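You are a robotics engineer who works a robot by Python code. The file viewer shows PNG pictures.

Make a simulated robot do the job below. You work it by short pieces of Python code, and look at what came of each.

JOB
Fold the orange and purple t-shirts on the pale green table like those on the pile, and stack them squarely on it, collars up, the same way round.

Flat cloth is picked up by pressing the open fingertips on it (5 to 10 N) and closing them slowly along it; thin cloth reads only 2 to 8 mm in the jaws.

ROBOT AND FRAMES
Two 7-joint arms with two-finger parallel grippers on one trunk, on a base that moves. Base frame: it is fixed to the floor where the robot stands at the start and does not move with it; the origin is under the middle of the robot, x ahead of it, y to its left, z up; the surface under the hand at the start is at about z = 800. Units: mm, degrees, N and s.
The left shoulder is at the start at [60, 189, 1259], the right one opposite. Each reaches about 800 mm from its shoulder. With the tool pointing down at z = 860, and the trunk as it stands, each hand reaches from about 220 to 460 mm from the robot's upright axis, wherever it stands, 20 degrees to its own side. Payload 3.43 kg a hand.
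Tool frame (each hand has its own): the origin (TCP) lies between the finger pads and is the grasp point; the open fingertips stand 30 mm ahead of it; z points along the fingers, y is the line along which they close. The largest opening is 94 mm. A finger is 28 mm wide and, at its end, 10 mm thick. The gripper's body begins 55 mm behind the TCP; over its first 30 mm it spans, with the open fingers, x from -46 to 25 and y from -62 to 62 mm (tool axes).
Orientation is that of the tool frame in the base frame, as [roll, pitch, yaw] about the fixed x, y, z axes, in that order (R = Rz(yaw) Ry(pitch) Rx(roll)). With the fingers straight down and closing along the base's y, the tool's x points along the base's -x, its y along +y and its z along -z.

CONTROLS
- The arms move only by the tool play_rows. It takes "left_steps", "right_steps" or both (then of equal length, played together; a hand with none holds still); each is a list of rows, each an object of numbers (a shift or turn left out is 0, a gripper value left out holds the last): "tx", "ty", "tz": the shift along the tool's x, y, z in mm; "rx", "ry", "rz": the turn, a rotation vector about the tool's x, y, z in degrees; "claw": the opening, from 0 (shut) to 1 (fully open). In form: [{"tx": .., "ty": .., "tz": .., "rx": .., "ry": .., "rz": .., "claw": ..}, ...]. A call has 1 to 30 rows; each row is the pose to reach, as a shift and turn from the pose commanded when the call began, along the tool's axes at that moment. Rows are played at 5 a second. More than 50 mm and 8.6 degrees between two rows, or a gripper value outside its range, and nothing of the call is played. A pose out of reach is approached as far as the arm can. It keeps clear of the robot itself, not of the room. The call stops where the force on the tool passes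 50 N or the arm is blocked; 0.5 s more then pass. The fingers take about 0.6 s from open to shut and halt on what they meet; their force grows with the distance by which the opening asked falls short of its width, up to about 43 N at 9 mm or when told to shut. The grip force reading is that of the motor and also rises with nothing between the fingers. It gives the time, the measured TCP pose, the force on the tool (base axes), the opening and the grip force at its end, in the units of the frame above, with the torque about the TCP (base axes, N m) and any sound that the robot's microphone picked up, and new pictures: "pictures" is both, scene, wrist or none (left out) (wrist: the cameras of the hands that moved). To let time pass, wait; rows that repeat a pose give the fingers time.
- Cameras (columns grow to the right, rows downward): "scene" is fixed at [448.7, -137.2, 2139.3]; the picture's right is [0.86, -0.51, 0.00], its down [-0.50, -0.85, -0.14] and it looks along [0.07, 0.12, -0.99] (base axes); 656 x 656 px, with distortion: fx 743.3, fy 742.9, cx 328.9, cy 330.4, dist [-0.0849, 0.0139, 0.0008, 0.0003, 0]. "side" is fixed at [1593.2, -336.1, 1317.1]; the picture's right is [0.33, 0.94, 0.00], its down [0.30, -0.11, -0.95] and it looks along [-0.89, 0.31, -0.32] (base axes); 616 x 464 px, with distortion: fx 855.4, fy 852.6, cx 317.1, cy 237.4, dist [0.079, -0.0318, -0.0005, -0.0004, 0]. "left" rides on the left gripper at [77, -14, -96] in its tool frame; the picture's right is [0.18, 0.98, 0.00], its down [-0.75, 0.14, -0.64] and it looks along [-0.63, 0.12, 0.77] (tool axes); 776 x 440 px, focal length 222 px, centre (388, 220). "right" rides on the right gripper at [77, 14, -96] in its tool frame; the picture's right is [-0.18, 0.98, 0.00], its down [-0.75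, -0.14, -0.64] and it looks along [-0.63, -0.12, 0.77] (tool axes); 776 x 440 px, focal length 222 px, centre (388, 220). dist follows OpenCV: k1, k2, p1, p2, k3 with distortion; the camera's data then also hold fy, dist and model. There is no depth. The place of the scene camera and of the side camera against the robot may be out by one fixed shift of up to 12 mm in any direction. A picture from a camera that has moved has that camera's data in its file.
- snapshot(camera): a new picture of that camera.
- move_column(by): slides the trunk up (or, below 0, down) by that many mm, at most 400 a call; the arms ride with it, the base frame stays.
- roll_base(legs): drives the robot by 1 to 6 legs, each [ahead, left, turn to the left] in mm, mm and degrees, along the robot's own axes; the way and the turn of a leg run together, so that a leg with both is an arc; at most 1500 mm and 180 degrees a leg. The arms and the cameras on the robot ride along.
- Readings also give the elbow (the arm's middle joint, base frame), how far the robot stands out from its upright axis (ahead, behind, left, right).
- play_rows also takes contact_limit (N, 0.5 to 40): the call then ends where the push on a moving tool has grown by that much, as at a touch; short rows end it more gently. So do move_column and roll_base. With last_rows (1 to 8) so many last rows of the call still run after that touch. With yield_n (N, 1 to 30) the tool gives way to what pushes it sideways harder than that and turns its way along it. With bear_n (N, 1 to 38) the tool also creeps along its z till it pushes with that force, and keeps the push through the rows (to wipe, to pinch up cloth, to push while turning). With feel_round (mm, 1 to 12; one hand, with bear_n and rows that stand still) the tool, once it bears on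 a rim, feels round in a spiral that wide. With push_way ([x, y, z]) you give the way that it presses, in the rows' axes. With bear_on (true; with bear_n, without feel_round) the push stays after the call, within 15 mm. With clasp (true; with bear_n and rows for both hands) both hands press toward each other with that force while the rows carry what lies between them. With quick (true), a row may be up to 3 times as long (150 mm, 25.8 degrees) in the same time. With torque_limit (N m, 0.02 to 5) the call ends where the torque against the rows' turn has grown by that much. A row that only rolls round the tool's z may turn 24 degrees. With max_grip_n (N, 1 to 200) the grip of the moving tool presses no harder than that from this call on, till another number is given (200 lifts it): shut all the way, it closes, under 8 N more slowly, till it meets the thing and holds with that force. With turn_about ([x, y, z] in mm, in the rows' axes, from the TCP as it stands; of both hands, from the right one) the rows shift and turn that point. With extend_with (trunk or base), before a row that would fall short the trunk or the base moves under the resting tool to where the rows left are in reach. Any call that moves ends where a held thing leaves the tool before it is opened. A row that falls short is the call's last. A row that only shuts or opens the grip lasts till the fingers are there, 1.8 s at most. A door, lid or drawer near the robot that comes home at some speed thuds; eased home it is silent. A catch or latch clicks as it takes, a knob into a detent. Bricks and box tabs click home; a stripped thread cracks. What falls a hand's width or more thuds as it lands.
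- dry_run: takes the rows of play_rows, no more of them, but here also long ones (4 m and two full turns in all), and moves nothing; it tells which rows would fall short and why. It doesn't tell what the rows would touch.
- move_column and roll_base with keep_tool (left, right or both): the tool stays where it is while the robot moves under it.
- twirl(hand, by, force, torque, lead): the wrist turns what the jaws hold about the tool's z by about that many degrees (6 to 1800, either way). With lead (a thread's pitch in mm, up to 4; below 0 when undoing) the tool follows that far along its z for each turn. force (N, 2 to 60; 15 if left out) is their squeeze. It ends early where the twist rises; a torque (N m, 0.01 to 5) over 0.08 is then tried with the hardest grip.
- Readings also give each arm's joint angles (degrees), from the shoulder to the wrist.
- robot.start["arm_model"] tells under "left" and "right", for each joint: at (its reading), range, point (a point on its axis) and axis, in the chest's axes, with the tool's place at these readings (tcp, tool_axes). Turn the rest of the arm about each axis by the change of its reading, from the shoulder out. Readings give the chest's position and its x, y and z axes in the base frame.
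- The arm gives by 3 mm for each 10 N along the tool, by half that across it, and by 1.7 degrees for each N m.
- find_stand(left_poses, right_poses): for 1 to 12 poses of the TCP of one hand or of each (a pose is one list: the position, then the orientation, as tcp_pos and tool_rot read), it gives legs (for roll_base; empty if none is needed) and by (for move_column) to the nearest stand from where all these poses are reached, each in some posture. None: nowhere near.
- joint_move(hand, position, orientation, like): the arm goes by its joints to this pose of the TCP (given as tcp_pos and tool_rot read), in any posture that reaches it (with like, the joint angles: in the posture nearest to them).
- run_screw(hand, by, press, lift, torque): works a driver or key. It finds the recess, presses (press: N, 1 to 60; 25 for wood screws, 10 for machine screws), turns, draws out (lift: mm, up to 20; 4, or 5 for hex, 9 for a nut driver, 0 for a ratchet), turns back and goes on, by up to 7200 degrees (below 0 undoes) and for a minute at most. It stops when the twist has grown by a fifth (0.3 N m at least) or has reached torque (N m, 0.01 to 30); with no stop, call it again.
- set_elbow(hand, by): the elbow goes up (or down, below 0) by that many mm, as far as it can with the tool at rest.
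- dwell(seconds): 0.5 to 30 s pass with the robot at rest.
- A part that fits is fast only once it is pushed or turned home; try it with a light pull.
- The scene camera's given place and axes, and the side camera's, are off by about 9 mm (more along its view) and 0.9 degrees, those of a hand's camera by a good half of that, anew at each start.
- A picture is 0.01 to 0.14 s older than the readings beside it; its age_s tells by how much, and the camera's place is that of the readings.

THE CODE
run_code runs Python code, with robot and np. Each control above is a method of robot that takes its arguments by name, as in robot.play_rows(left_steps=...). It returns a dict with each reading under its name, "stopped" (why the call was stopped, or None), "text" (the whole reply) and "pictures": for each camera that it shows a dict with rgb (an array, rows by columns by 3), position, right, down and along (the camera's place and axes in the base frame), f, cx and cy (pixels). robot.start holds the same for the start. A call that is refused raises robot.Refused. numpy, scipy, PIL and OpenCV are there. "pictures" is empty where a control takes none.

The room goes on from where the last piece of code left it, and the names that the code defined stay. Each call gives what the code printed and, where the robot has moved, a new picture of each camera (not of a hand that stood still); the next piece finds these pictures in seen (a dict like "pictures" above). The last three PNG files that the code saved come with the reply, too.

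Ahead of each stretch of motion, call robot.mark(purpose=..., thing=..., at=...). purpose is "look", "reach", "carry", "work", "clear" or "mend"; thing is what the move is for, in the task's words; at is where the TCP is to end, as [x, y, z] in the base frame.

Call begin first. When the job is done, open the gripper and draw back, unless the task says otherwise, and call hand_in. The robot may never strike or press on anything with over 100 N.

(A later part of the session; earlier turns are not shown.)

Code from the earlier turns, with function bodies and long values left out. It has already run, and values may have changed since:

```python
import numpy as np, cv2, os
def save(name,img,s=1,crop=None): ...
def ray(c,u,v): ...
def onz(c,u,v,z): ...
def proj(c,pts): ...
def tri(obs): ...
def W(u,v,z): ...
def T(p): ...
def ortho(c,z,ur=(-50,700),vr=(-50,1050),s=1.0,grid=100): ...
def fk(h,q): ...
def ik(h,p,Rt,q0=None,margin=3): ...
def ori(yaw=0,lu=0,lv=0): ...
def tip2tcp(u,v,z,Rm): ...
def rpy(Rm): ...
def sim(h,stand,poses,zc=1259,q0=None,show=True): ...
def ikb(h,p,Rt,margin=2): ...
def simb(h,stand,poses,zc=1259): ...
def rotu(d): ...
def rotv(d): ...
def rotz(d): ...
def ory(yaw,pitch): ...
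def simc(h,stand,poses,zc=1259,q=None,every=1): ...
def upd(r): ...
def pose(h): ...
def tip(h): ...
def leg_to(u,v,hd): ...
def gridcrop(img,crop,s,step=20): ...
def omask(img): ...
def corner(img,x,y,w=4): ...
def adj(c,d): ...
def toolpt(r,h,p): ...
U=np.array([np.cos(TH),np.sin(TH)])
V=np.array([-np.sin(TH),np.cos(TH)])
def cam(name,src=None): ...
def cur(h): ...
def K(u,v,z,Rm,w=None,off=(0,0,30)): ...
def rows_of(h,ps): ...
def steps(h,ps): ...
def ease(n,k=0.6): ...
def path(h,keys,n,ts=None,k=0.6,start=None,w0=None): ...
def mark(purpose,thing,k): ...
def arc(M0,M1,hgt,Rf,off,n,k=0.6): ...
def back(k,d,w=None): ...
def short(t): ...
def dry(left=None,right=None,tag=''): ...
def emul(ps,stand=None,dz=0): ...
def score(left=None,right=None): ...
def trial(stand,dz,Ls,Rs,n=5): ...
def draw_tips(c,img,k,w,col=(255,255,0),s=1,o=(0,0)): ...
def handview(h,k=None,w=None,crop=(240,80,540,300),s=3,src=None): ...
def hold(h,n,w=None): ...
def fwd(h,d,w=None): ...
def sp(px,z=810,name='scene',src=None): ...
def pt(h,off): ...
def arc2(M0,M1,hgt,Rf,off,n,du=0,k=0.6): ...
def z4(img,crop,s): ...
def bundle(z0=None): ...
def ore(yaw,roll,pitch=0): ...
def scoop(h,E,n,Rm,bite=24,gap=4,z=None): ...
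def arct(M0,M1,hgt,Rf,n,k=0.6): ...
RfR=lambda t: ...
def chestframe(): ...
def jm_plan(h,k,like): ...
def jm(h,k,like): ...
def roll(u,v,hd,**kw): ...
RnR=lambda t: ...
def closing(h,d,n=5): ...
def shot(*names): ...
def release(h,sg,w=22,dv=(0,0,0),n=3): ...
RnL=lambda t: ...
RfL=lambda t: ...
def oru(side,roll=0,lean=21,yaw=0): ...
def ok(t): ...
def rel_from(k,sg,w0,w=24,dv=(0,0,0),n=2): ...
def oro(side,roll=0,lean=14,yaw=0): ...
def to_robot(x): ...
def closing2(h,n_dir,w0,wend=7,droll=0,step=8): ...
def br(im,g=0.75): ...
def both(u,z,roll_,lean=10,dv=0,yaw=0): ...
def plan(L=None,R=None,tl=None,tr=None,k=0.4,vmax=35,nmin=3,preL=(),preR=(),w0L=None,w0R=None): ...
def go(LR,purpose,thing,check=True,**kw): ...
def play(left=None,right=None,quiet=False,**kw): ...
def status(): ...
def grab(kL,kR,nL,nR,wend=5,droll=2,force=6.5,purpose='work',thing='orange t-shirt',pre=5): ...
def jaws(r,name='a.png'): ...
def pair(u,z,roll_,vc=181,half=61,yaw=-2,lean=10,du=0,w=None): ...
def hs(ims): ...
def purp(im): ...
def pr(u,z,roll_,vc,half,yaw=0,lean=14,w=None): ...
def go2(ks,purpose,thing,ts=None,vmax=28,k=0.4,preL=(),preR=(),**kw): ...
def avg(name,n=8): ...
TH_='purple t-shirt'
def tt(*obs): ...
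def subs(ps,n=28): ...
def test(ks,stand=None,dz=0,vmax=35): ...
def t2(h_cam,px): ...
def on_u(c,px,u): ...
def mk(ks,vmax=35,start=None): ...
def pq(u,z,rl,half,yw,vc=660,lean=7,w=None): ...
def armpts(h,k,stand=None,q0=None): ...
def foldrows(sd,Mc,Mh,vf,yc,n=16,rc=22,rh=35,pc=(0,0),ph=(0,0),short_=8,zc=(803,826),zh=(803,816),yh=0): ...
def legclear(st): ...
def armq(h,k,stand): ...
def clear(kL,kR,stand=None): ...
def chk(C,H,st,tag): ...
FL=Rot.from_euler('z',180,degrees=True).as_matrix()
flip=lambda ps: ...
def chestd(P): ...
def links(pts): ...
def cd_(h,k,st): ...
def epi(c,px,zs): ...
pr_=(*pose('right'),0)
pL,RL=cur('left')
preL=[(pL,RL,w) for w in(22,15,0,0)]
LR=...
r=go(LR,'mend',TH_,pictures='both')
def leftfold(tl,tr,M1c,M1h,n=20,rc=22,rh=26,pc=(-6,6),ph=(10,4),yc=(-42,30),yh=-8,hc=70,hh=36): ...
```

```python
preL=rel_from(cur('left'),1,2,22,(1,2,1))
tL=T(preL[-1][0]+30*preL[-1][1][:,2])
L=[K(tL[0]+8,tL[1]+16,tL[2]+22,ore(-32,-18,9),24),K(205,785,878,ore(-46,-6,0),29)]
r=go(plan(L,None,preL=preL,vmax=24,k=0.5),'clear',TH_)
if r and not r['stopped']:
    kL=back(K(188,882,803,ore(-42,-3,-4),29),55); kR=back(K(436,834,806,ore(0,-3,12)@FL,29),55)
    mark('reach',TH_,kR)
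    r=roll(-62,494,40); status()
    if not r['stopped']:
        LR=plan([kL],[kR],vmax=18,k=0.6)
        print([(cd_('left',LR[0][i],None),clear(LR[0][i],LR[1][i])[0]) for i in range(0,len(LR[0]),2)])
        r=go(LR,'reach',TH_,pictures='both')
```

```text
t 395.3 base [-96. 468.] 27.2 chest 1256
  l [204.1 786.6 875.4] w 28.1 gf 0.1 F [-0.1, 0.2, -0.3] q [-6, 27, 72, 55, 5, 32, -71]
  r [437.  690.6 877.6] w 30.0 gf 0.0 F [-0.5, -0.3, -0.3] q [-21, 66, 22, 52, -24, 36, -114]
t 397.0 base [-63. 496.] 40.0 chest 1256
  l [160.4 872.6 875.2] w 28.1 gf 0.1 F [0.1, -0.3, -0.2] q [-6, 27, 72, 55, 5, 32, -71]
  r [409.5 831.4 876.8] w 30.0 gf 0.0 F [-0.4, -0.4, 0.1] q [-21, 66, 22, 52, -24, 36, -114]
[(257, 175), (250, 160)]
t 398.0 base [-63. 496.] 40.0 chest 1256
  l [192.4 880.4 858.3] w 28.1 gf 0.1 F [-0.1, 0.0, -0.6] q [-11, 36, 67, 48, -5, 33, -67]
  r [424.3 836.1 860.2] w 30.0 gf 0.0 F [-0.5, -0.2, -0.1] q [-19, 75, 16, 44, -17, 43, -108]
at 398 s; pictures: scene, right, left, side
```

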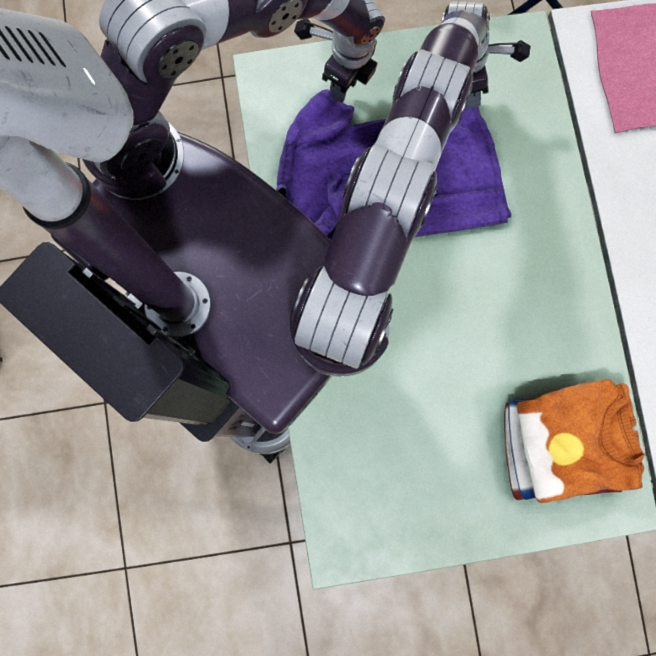

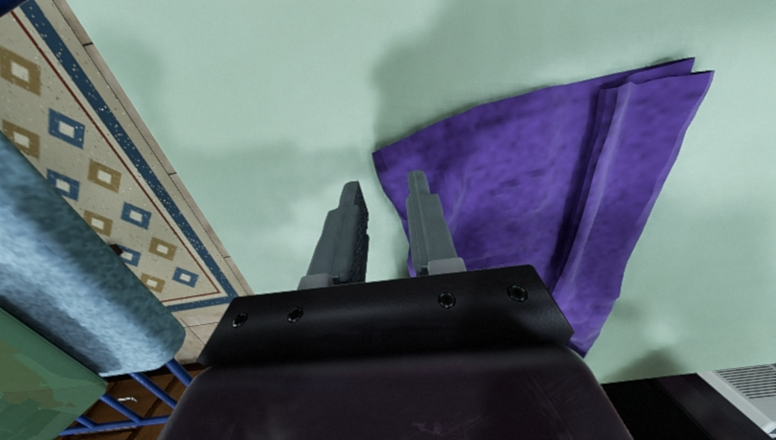

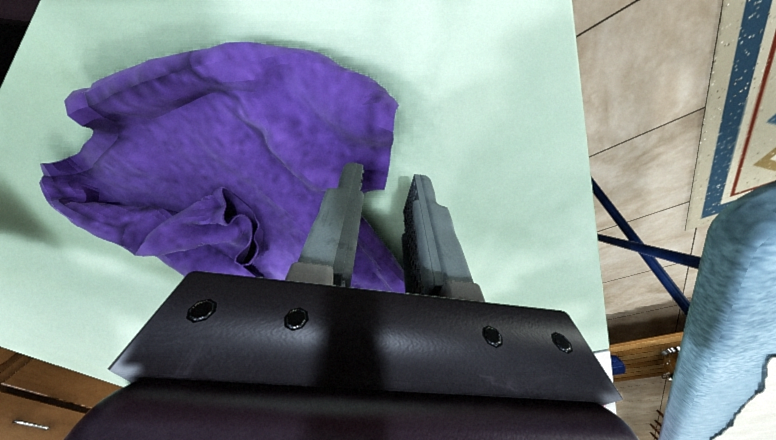

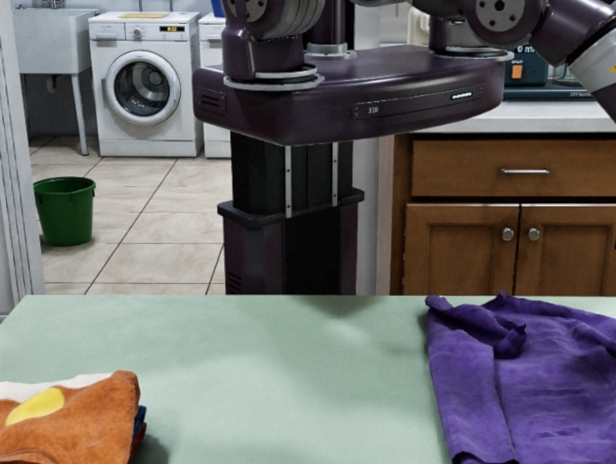

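```python
A={n:avg(n,4) for n in('left','right','scene','side')}
cs,cd,cl,cr=[cam(n,A) for n in('scene','side','left','right')]
save('a.png',np.hstack([purp(ortho(cl,809,(20,260),(580,930),2.3,20)),purp(ortho(cs,809,(20,260),(580,930),2.3,20))]))
save('b.png',np.hstack([purp(ortho(cr,806,(260,490),(570,880),2.5,20)),purp(ortho(cs,808,(260,490),(570,880),2.5,20))]))
save('c.png',gridcrop(purp(A['side']['rgb']),(410,280,616,400),7,20))
```

```text
at 398 s; pictures: a.png, b.png, c.png
```

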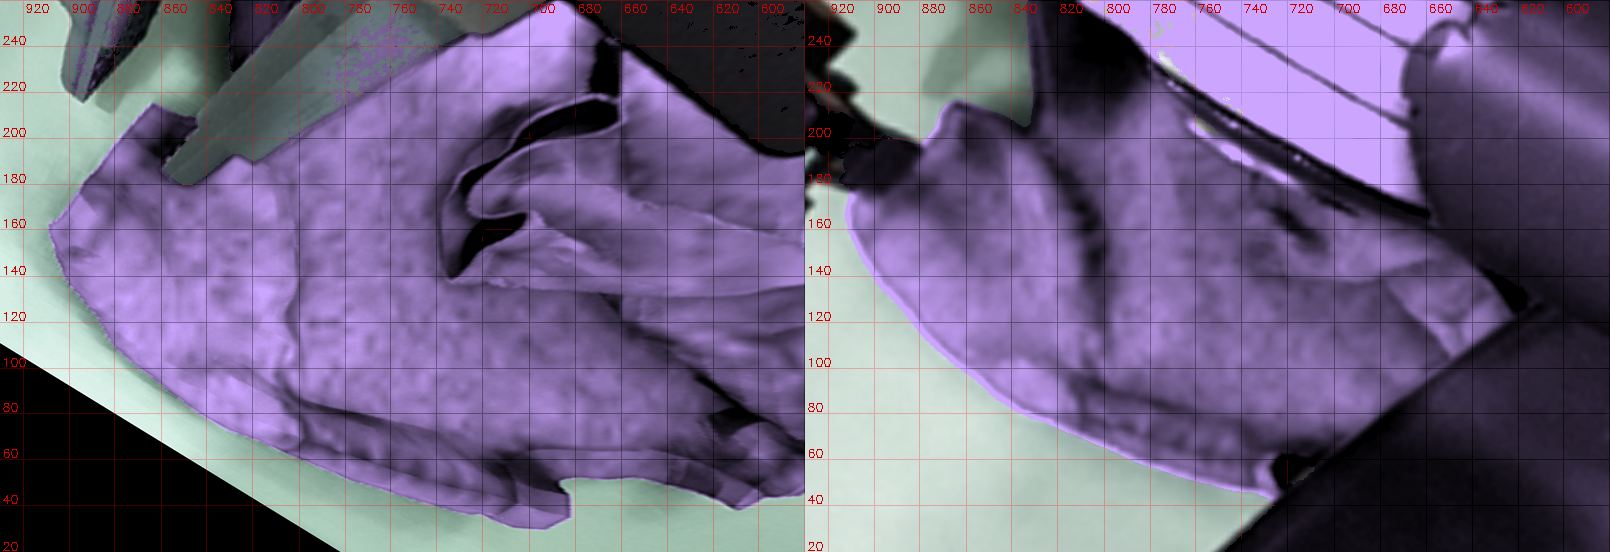

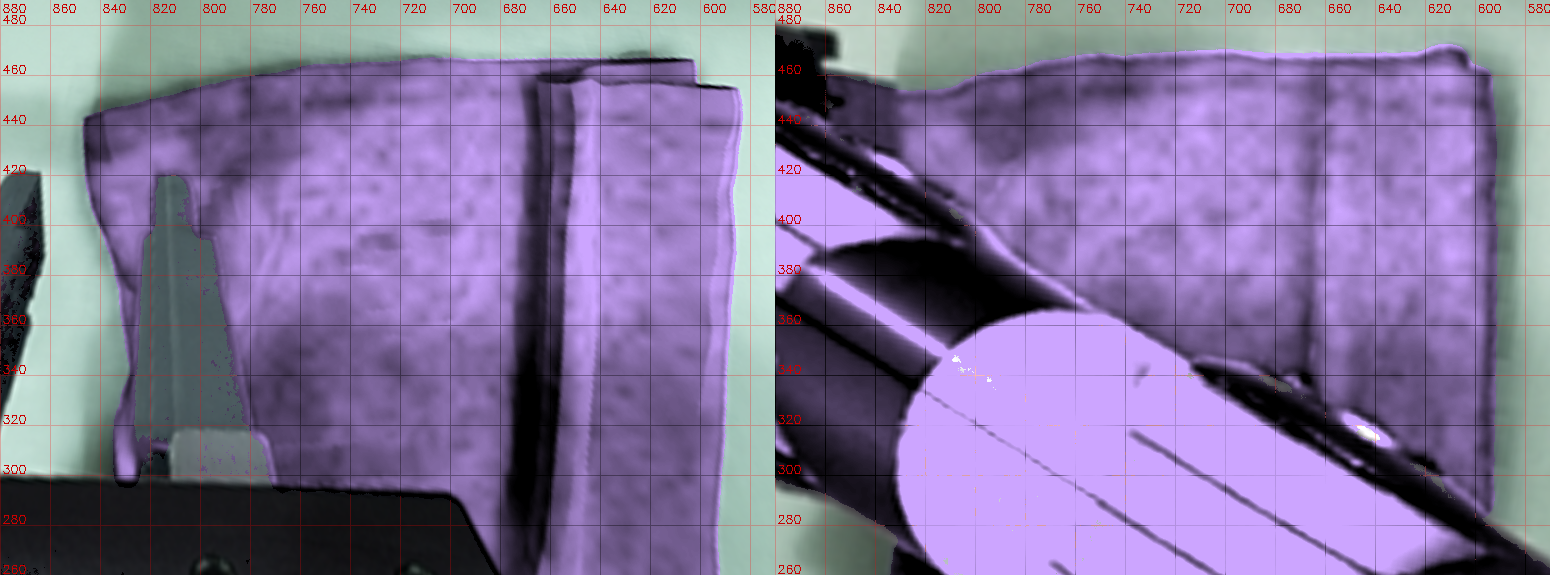

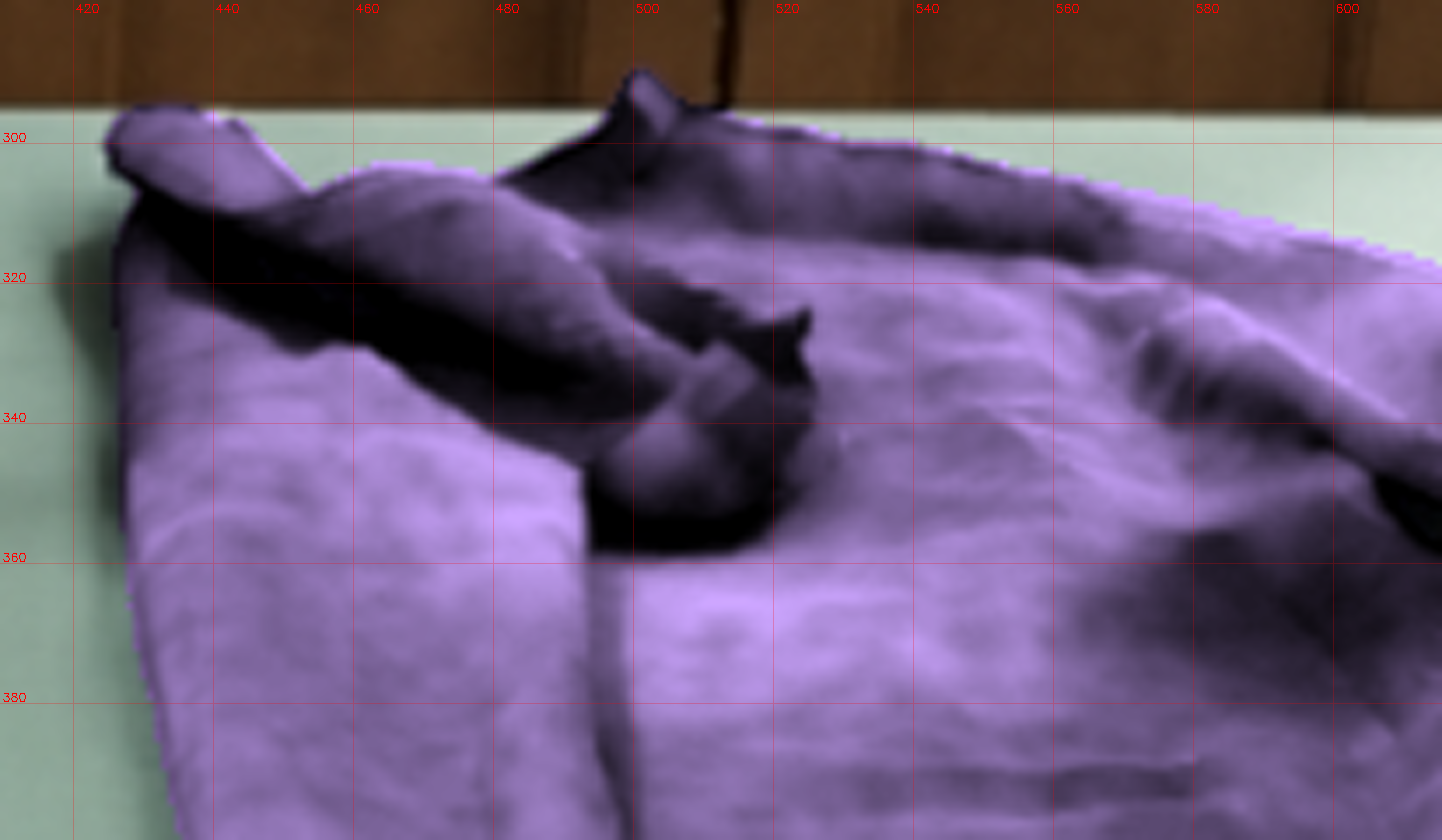

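```python
nC=-np.array([np.sin(np.radians(41)),np.cos(np.radians(41))]); nH=np.array([0,-1.])
kL,_=scoop('left',(179,895),nC,ore(-41,-4,2),24,6,803)
kR,_=scoop('right',(433,845),nH,ore(0,-3,11)@FL,24,5,806)
print(cd_('left',kL,None),clear(kL,kR))
r=grab(kL,kR,nC,nH,wend=3,droll=1,purpose='work',thing=TH_)
if r: jaws(r)
```

```text
232 (213, 0, 0, 386, 535)
t 399.5 base [-63. 496.] 40.0 chest 1256
  l [173.1 887.6 806.3] w 31.0 gf 0.0 F [-0.1, 0.3, 0.0] q [-5, 45, 68, 44, 6, 27, -82]
  r [432.8 834.9 809.1] w 30.0 gf 0.0 F [-0.4, -0.1, -0.3] q [-18, 89, 10, 34, -16, 45, -111]
pressed {'left': (np.float64(800.7), 7.0), 'right': (np.float64(806.8), 6.5)}
t 401.8 base [-63. 496.] 40.0 chest 1256
  l [165.2 878.2 801.6] w 2.2 gf 35.6 F [1.3, 1.0, 7.4] q [-5, 45, 68, 45, 7, 26, -83]
  r [433.3 823.3 807.1] w 2.4 gf 41.2 F [0.0, 0.8, 6.0] q [-17, 87, 12, 36, -16, 43, -111]
at 402 s; pictures: scene, right, left, side, a.png
```

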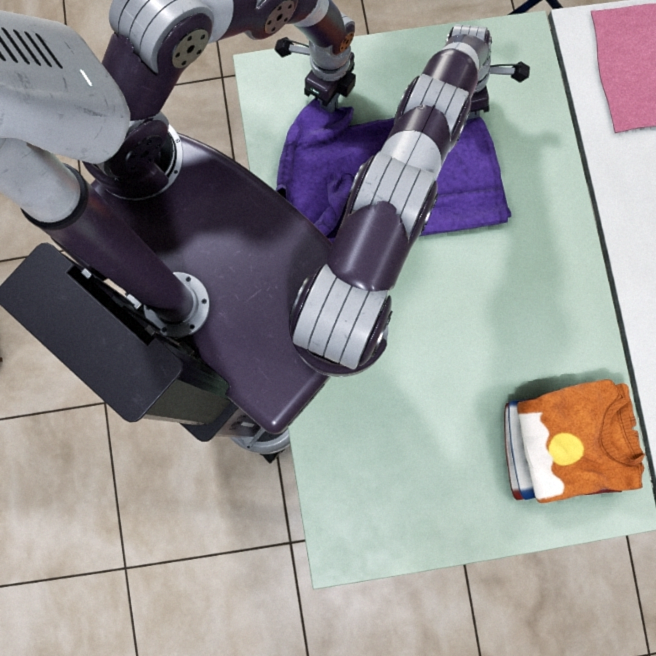

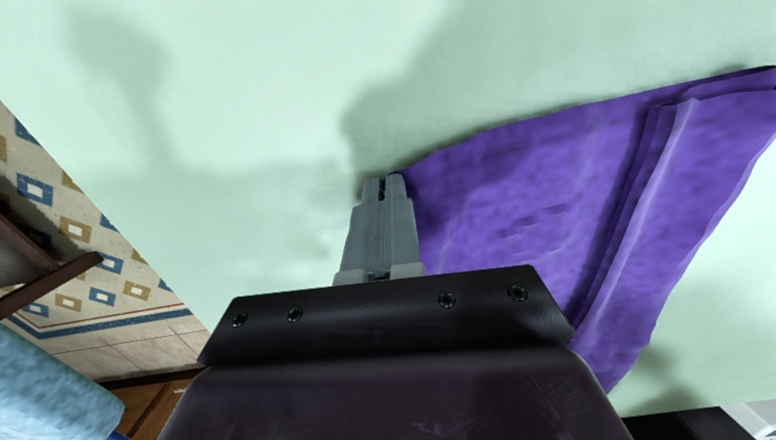

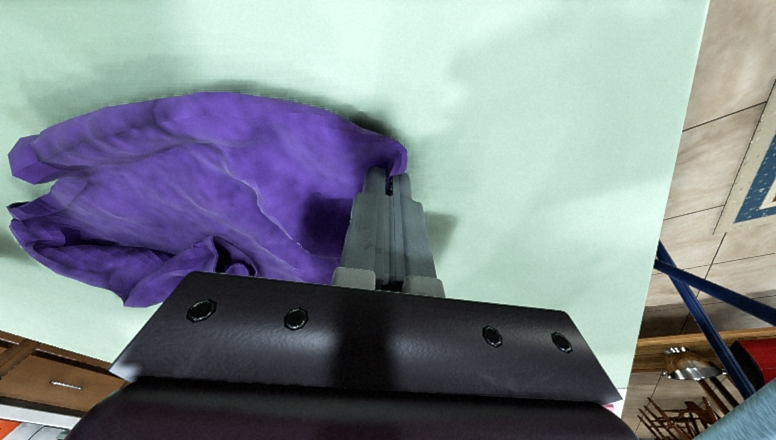

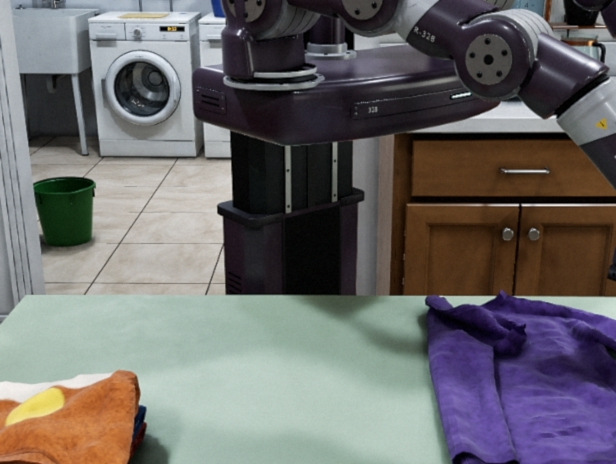

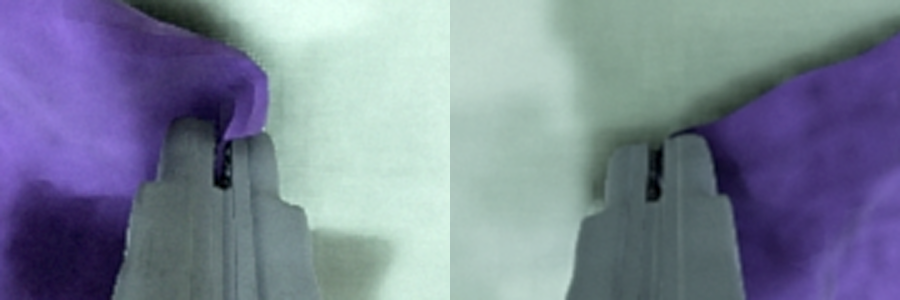

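```python
n=20; tl,tr=tip('left'),tip('right')
C=arct(tl,(165,684,838),72,lambda t:ore(-41+58*t,-5+14*t**1.5,2-14*t),n)
H=arct(tr,(442,713,821),38,lambda t:ore(-9*t,-4+25*t**0.9,11-15*t)@FL,n)
cs_=[(cd_('left',C[i],None),clear(C[i],H[i])[0]) for i in range(n)]; print(steps('left',C),steps('right',H),cs_[::2],cs_[-1])
if min(c[0] for c in cs_)>=128 and min(c[1] for c in cs_)>=140:
    r=go((C,H),'work',TH_,pictures='both')
```

```text
(np.float64(20.7), np.float64(4.0)) (np.float64(12.2), np.float64(1.9)) [(232, 220), (238, 223), (244, 226), (244, 225), (226, 222), (203, 216), (182, 205), (169, 194), (164, 187), (163, 182)] (164, 181)
t 407.1 base [-63. 496.] 40.0 chest 1256
  l [165.2 683.3 836. ] w 2.2 gf 35.7 F [0.1, -0.6, -0.5] q [-43, 36, 71, 53, -7, 35, 27]
  r [440.9 712.2 818.2] w 2.2 gf 41.0 F [-0.2, -0.6, 0.8] q [5, 48, 74, 24, 42, 27, -174]
at 407 s; pictures: scene, right, left, side
```

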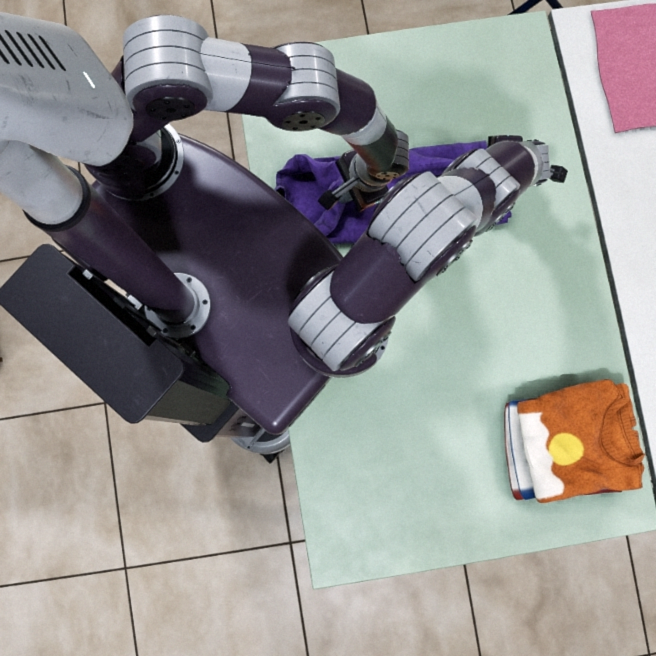

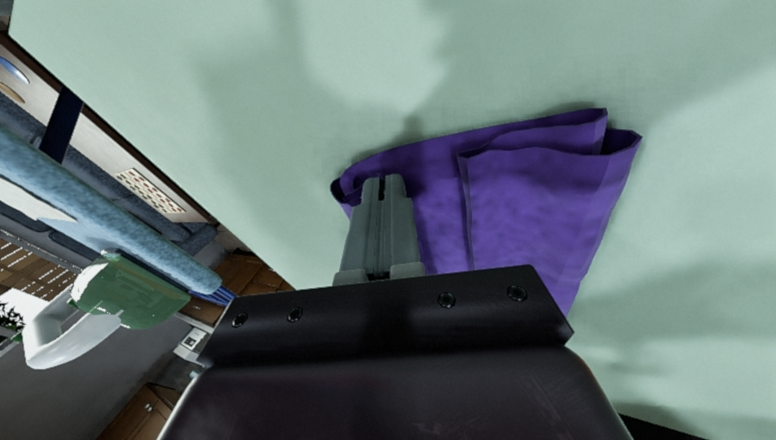

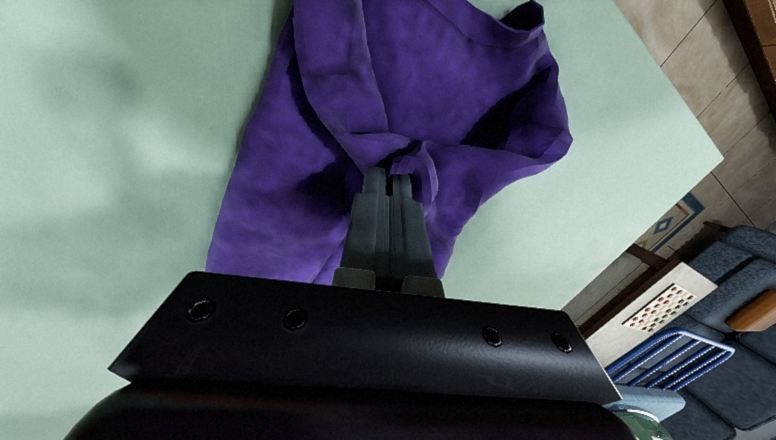

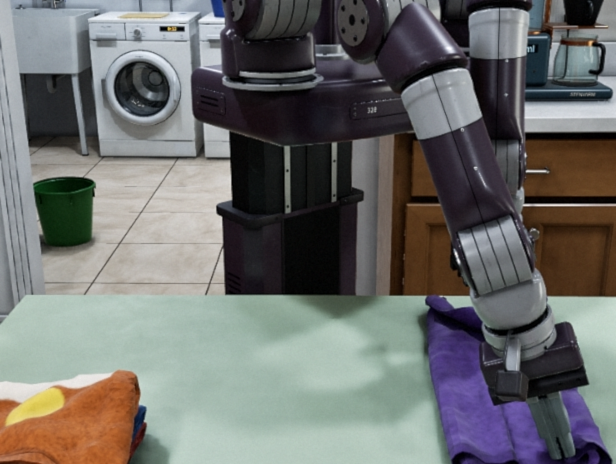

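```python
A={n:avg(n,4) for n in('left','right','scene','side')}
cs,cd,cl,cr=[cam(n,A) for n in('scene','side','left','right')]
save('a.png',np.hstack([purp(ortho(cs,818,(20,490),(570,820),2.2,20)),purp(ortho(cl,820,(20,490),(570,820),2.2,20)),purp(ortho(cr,812,(20,490),(570,820),2.2,20))]))
save('b.png',gridcrop(purp(A['left']['rgb']),(260,0,600,280),4,20))
```

```text
at 407 s; pictures: a.png, b.png
```

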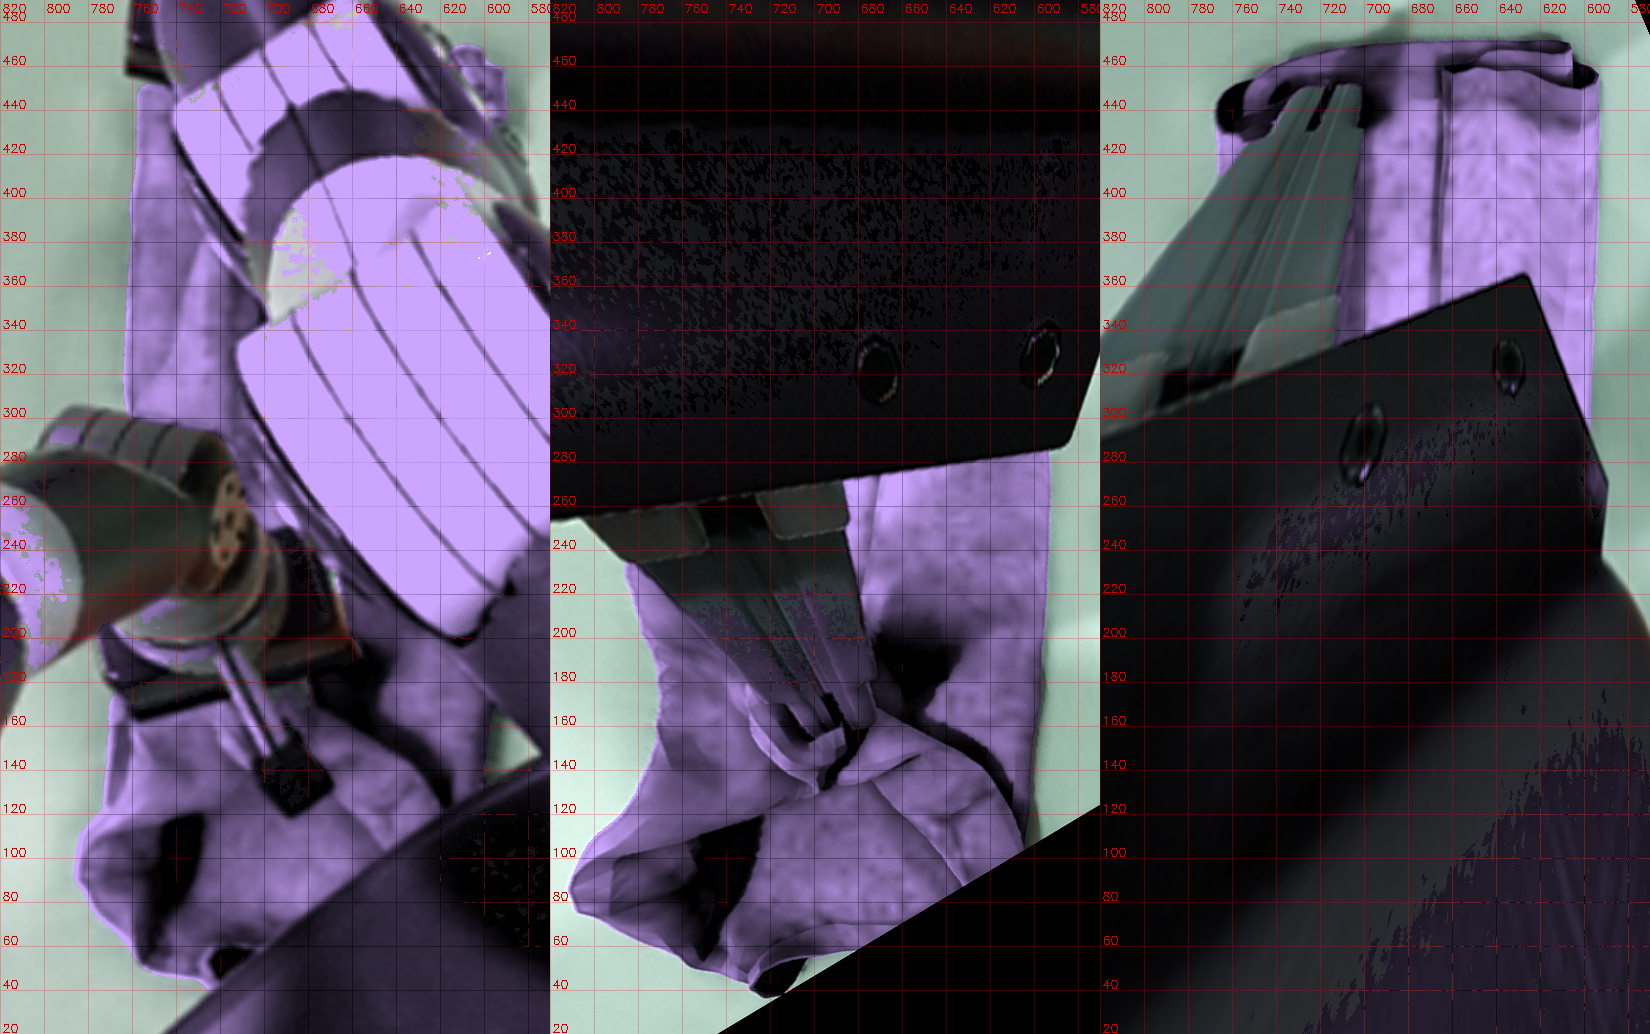

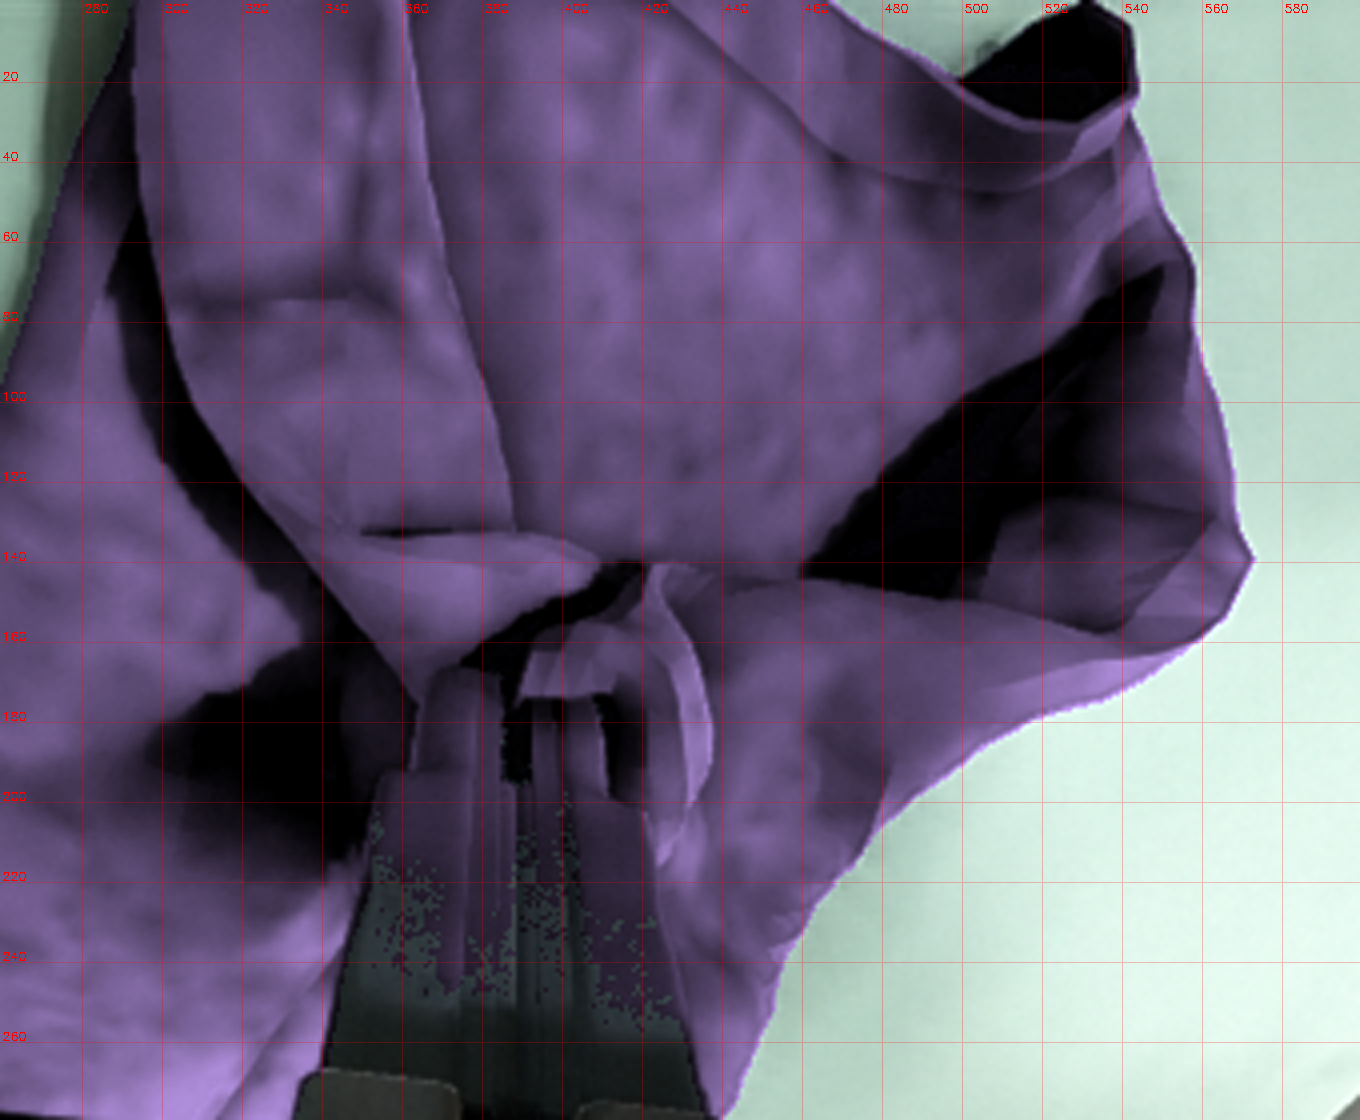

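```python
pL,RL=cur('left'); pR,RR=cur('right')
D=lambda du,dv,dz=0: np.r_[du*U+dv*V,dz]
eL=[(pL+D(-2,-7,0),RL,0),(pL+D(-4,-15,-2),RL,0),(pL+D(-5,-20,-4),RL,0)]
eR=[(pR+D(1,2),RR,0),(pR+D(2,5),RR,0),(pR+D(2,7,-1),RR,0)]
preL=eL+rel_from(eL[-1],-1,2,24,(0,-1,1)); preR=eR+rel_from(eR[-1],1,2.2,24,(0,-1,2))
tL=T(preL[-1][0]+30*RL[:,2]); tR=T(preR[-1][0]+30*RR[:,2])
L=[K(tL[0]+6,tL[1]-10,tL[2]+26,ore(14,6,-14),26),K(178,665,905,ore(-5,-4,-16),28)]
R=[K(tR[0],tR[1]-14,tR[2]+24,ore(-12,15,-4)@FL,26),K(446,680,890,ore(-28,4,-2)@FL,28)]
LR=plan(L,R,preL=preL,preR=preR,vmax=22,k=0.5)
cs_=[(cd_('left',a,None),clear(a,b)[0]) for a,b in zip(*LR)]; print(cs_)
if min(c[0] for c in cs_)>=128 and min(c[1] for c in cs_)>=140:
    r=go(LR,'clear',TH_,pictures='both')
```

```text
[(159, 178), (153, 173), (150, 169), (152, 172), (153, 175), (159, 175), (167, 177), (174, 179), (182, 182), (188, 183), (191, 184)]
t 410.0 base [-63. 496.] 40.0 chest 1260
  l [178.8 664.7 902.7] w 28.8 gf 0.1 F [-0.5, -0.3, -0.6] q [-41, 26, 70, 55, 4, 45, -8]
  r [445.  679.5 887.2] w 26.6 gf 0.0 F [-0.5, -0.3, 0.5] q [2, 35, 72, 34, 6, 37, -118]
at 410 s; pictures: scene, right, left, side
```

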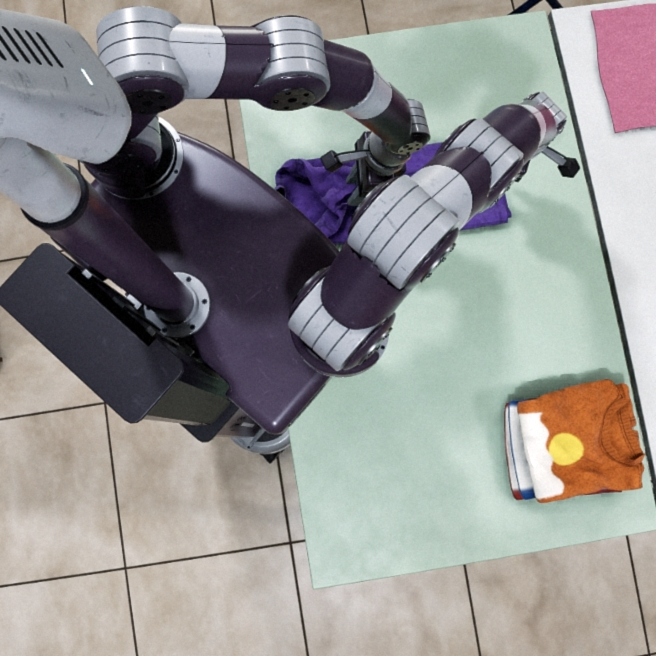

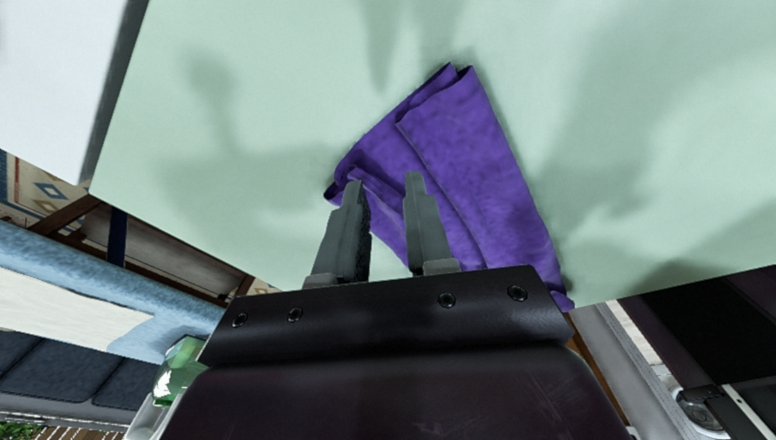

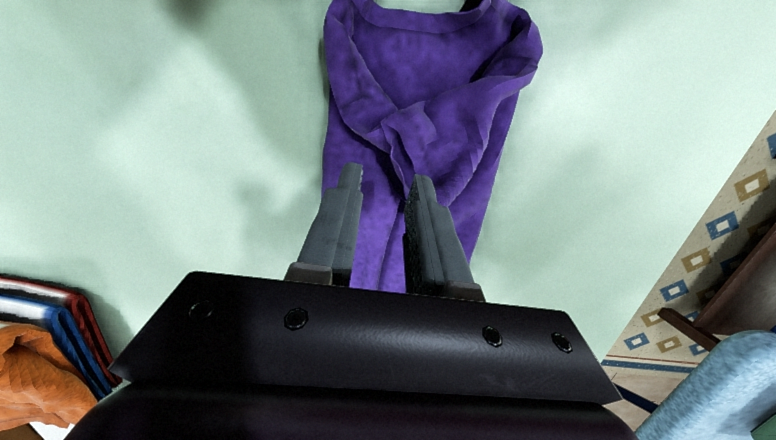

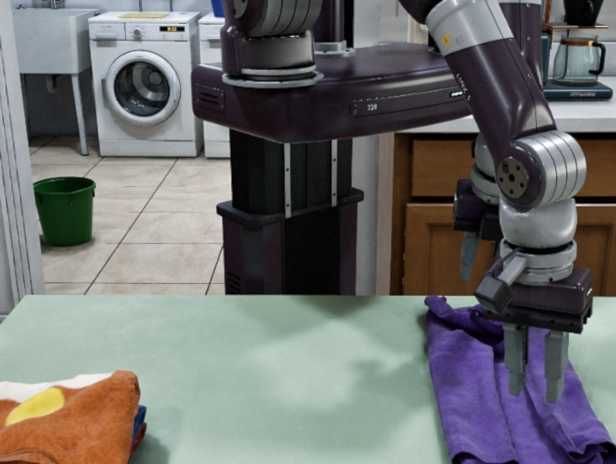

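```python
A={n:avg(n,4) for n in('left','right','scene','side')}
cs,cd,cl,cr=[cam(n,A) for n in('scene','side','left','right')]
save('a.png',np.hstack([purp(ortho(cs,815,(20,490),(570,820),2.2,20)),purp(ortho(cl,818,(20,490),(570,820),2.2,20)),purp(ortho(cr,812,(20,490),(570,820),2.2,20))]))
save('b.png',gridcrop(purp(A['left']['rgb']),(300,0,560,230),5,20))
save('c.png',gridcrop(purp(A['scene']['rgb']),(265,140,370,250),9,10))
```

```text
at 410 s; pictures: a.png, b.png, c.png
```

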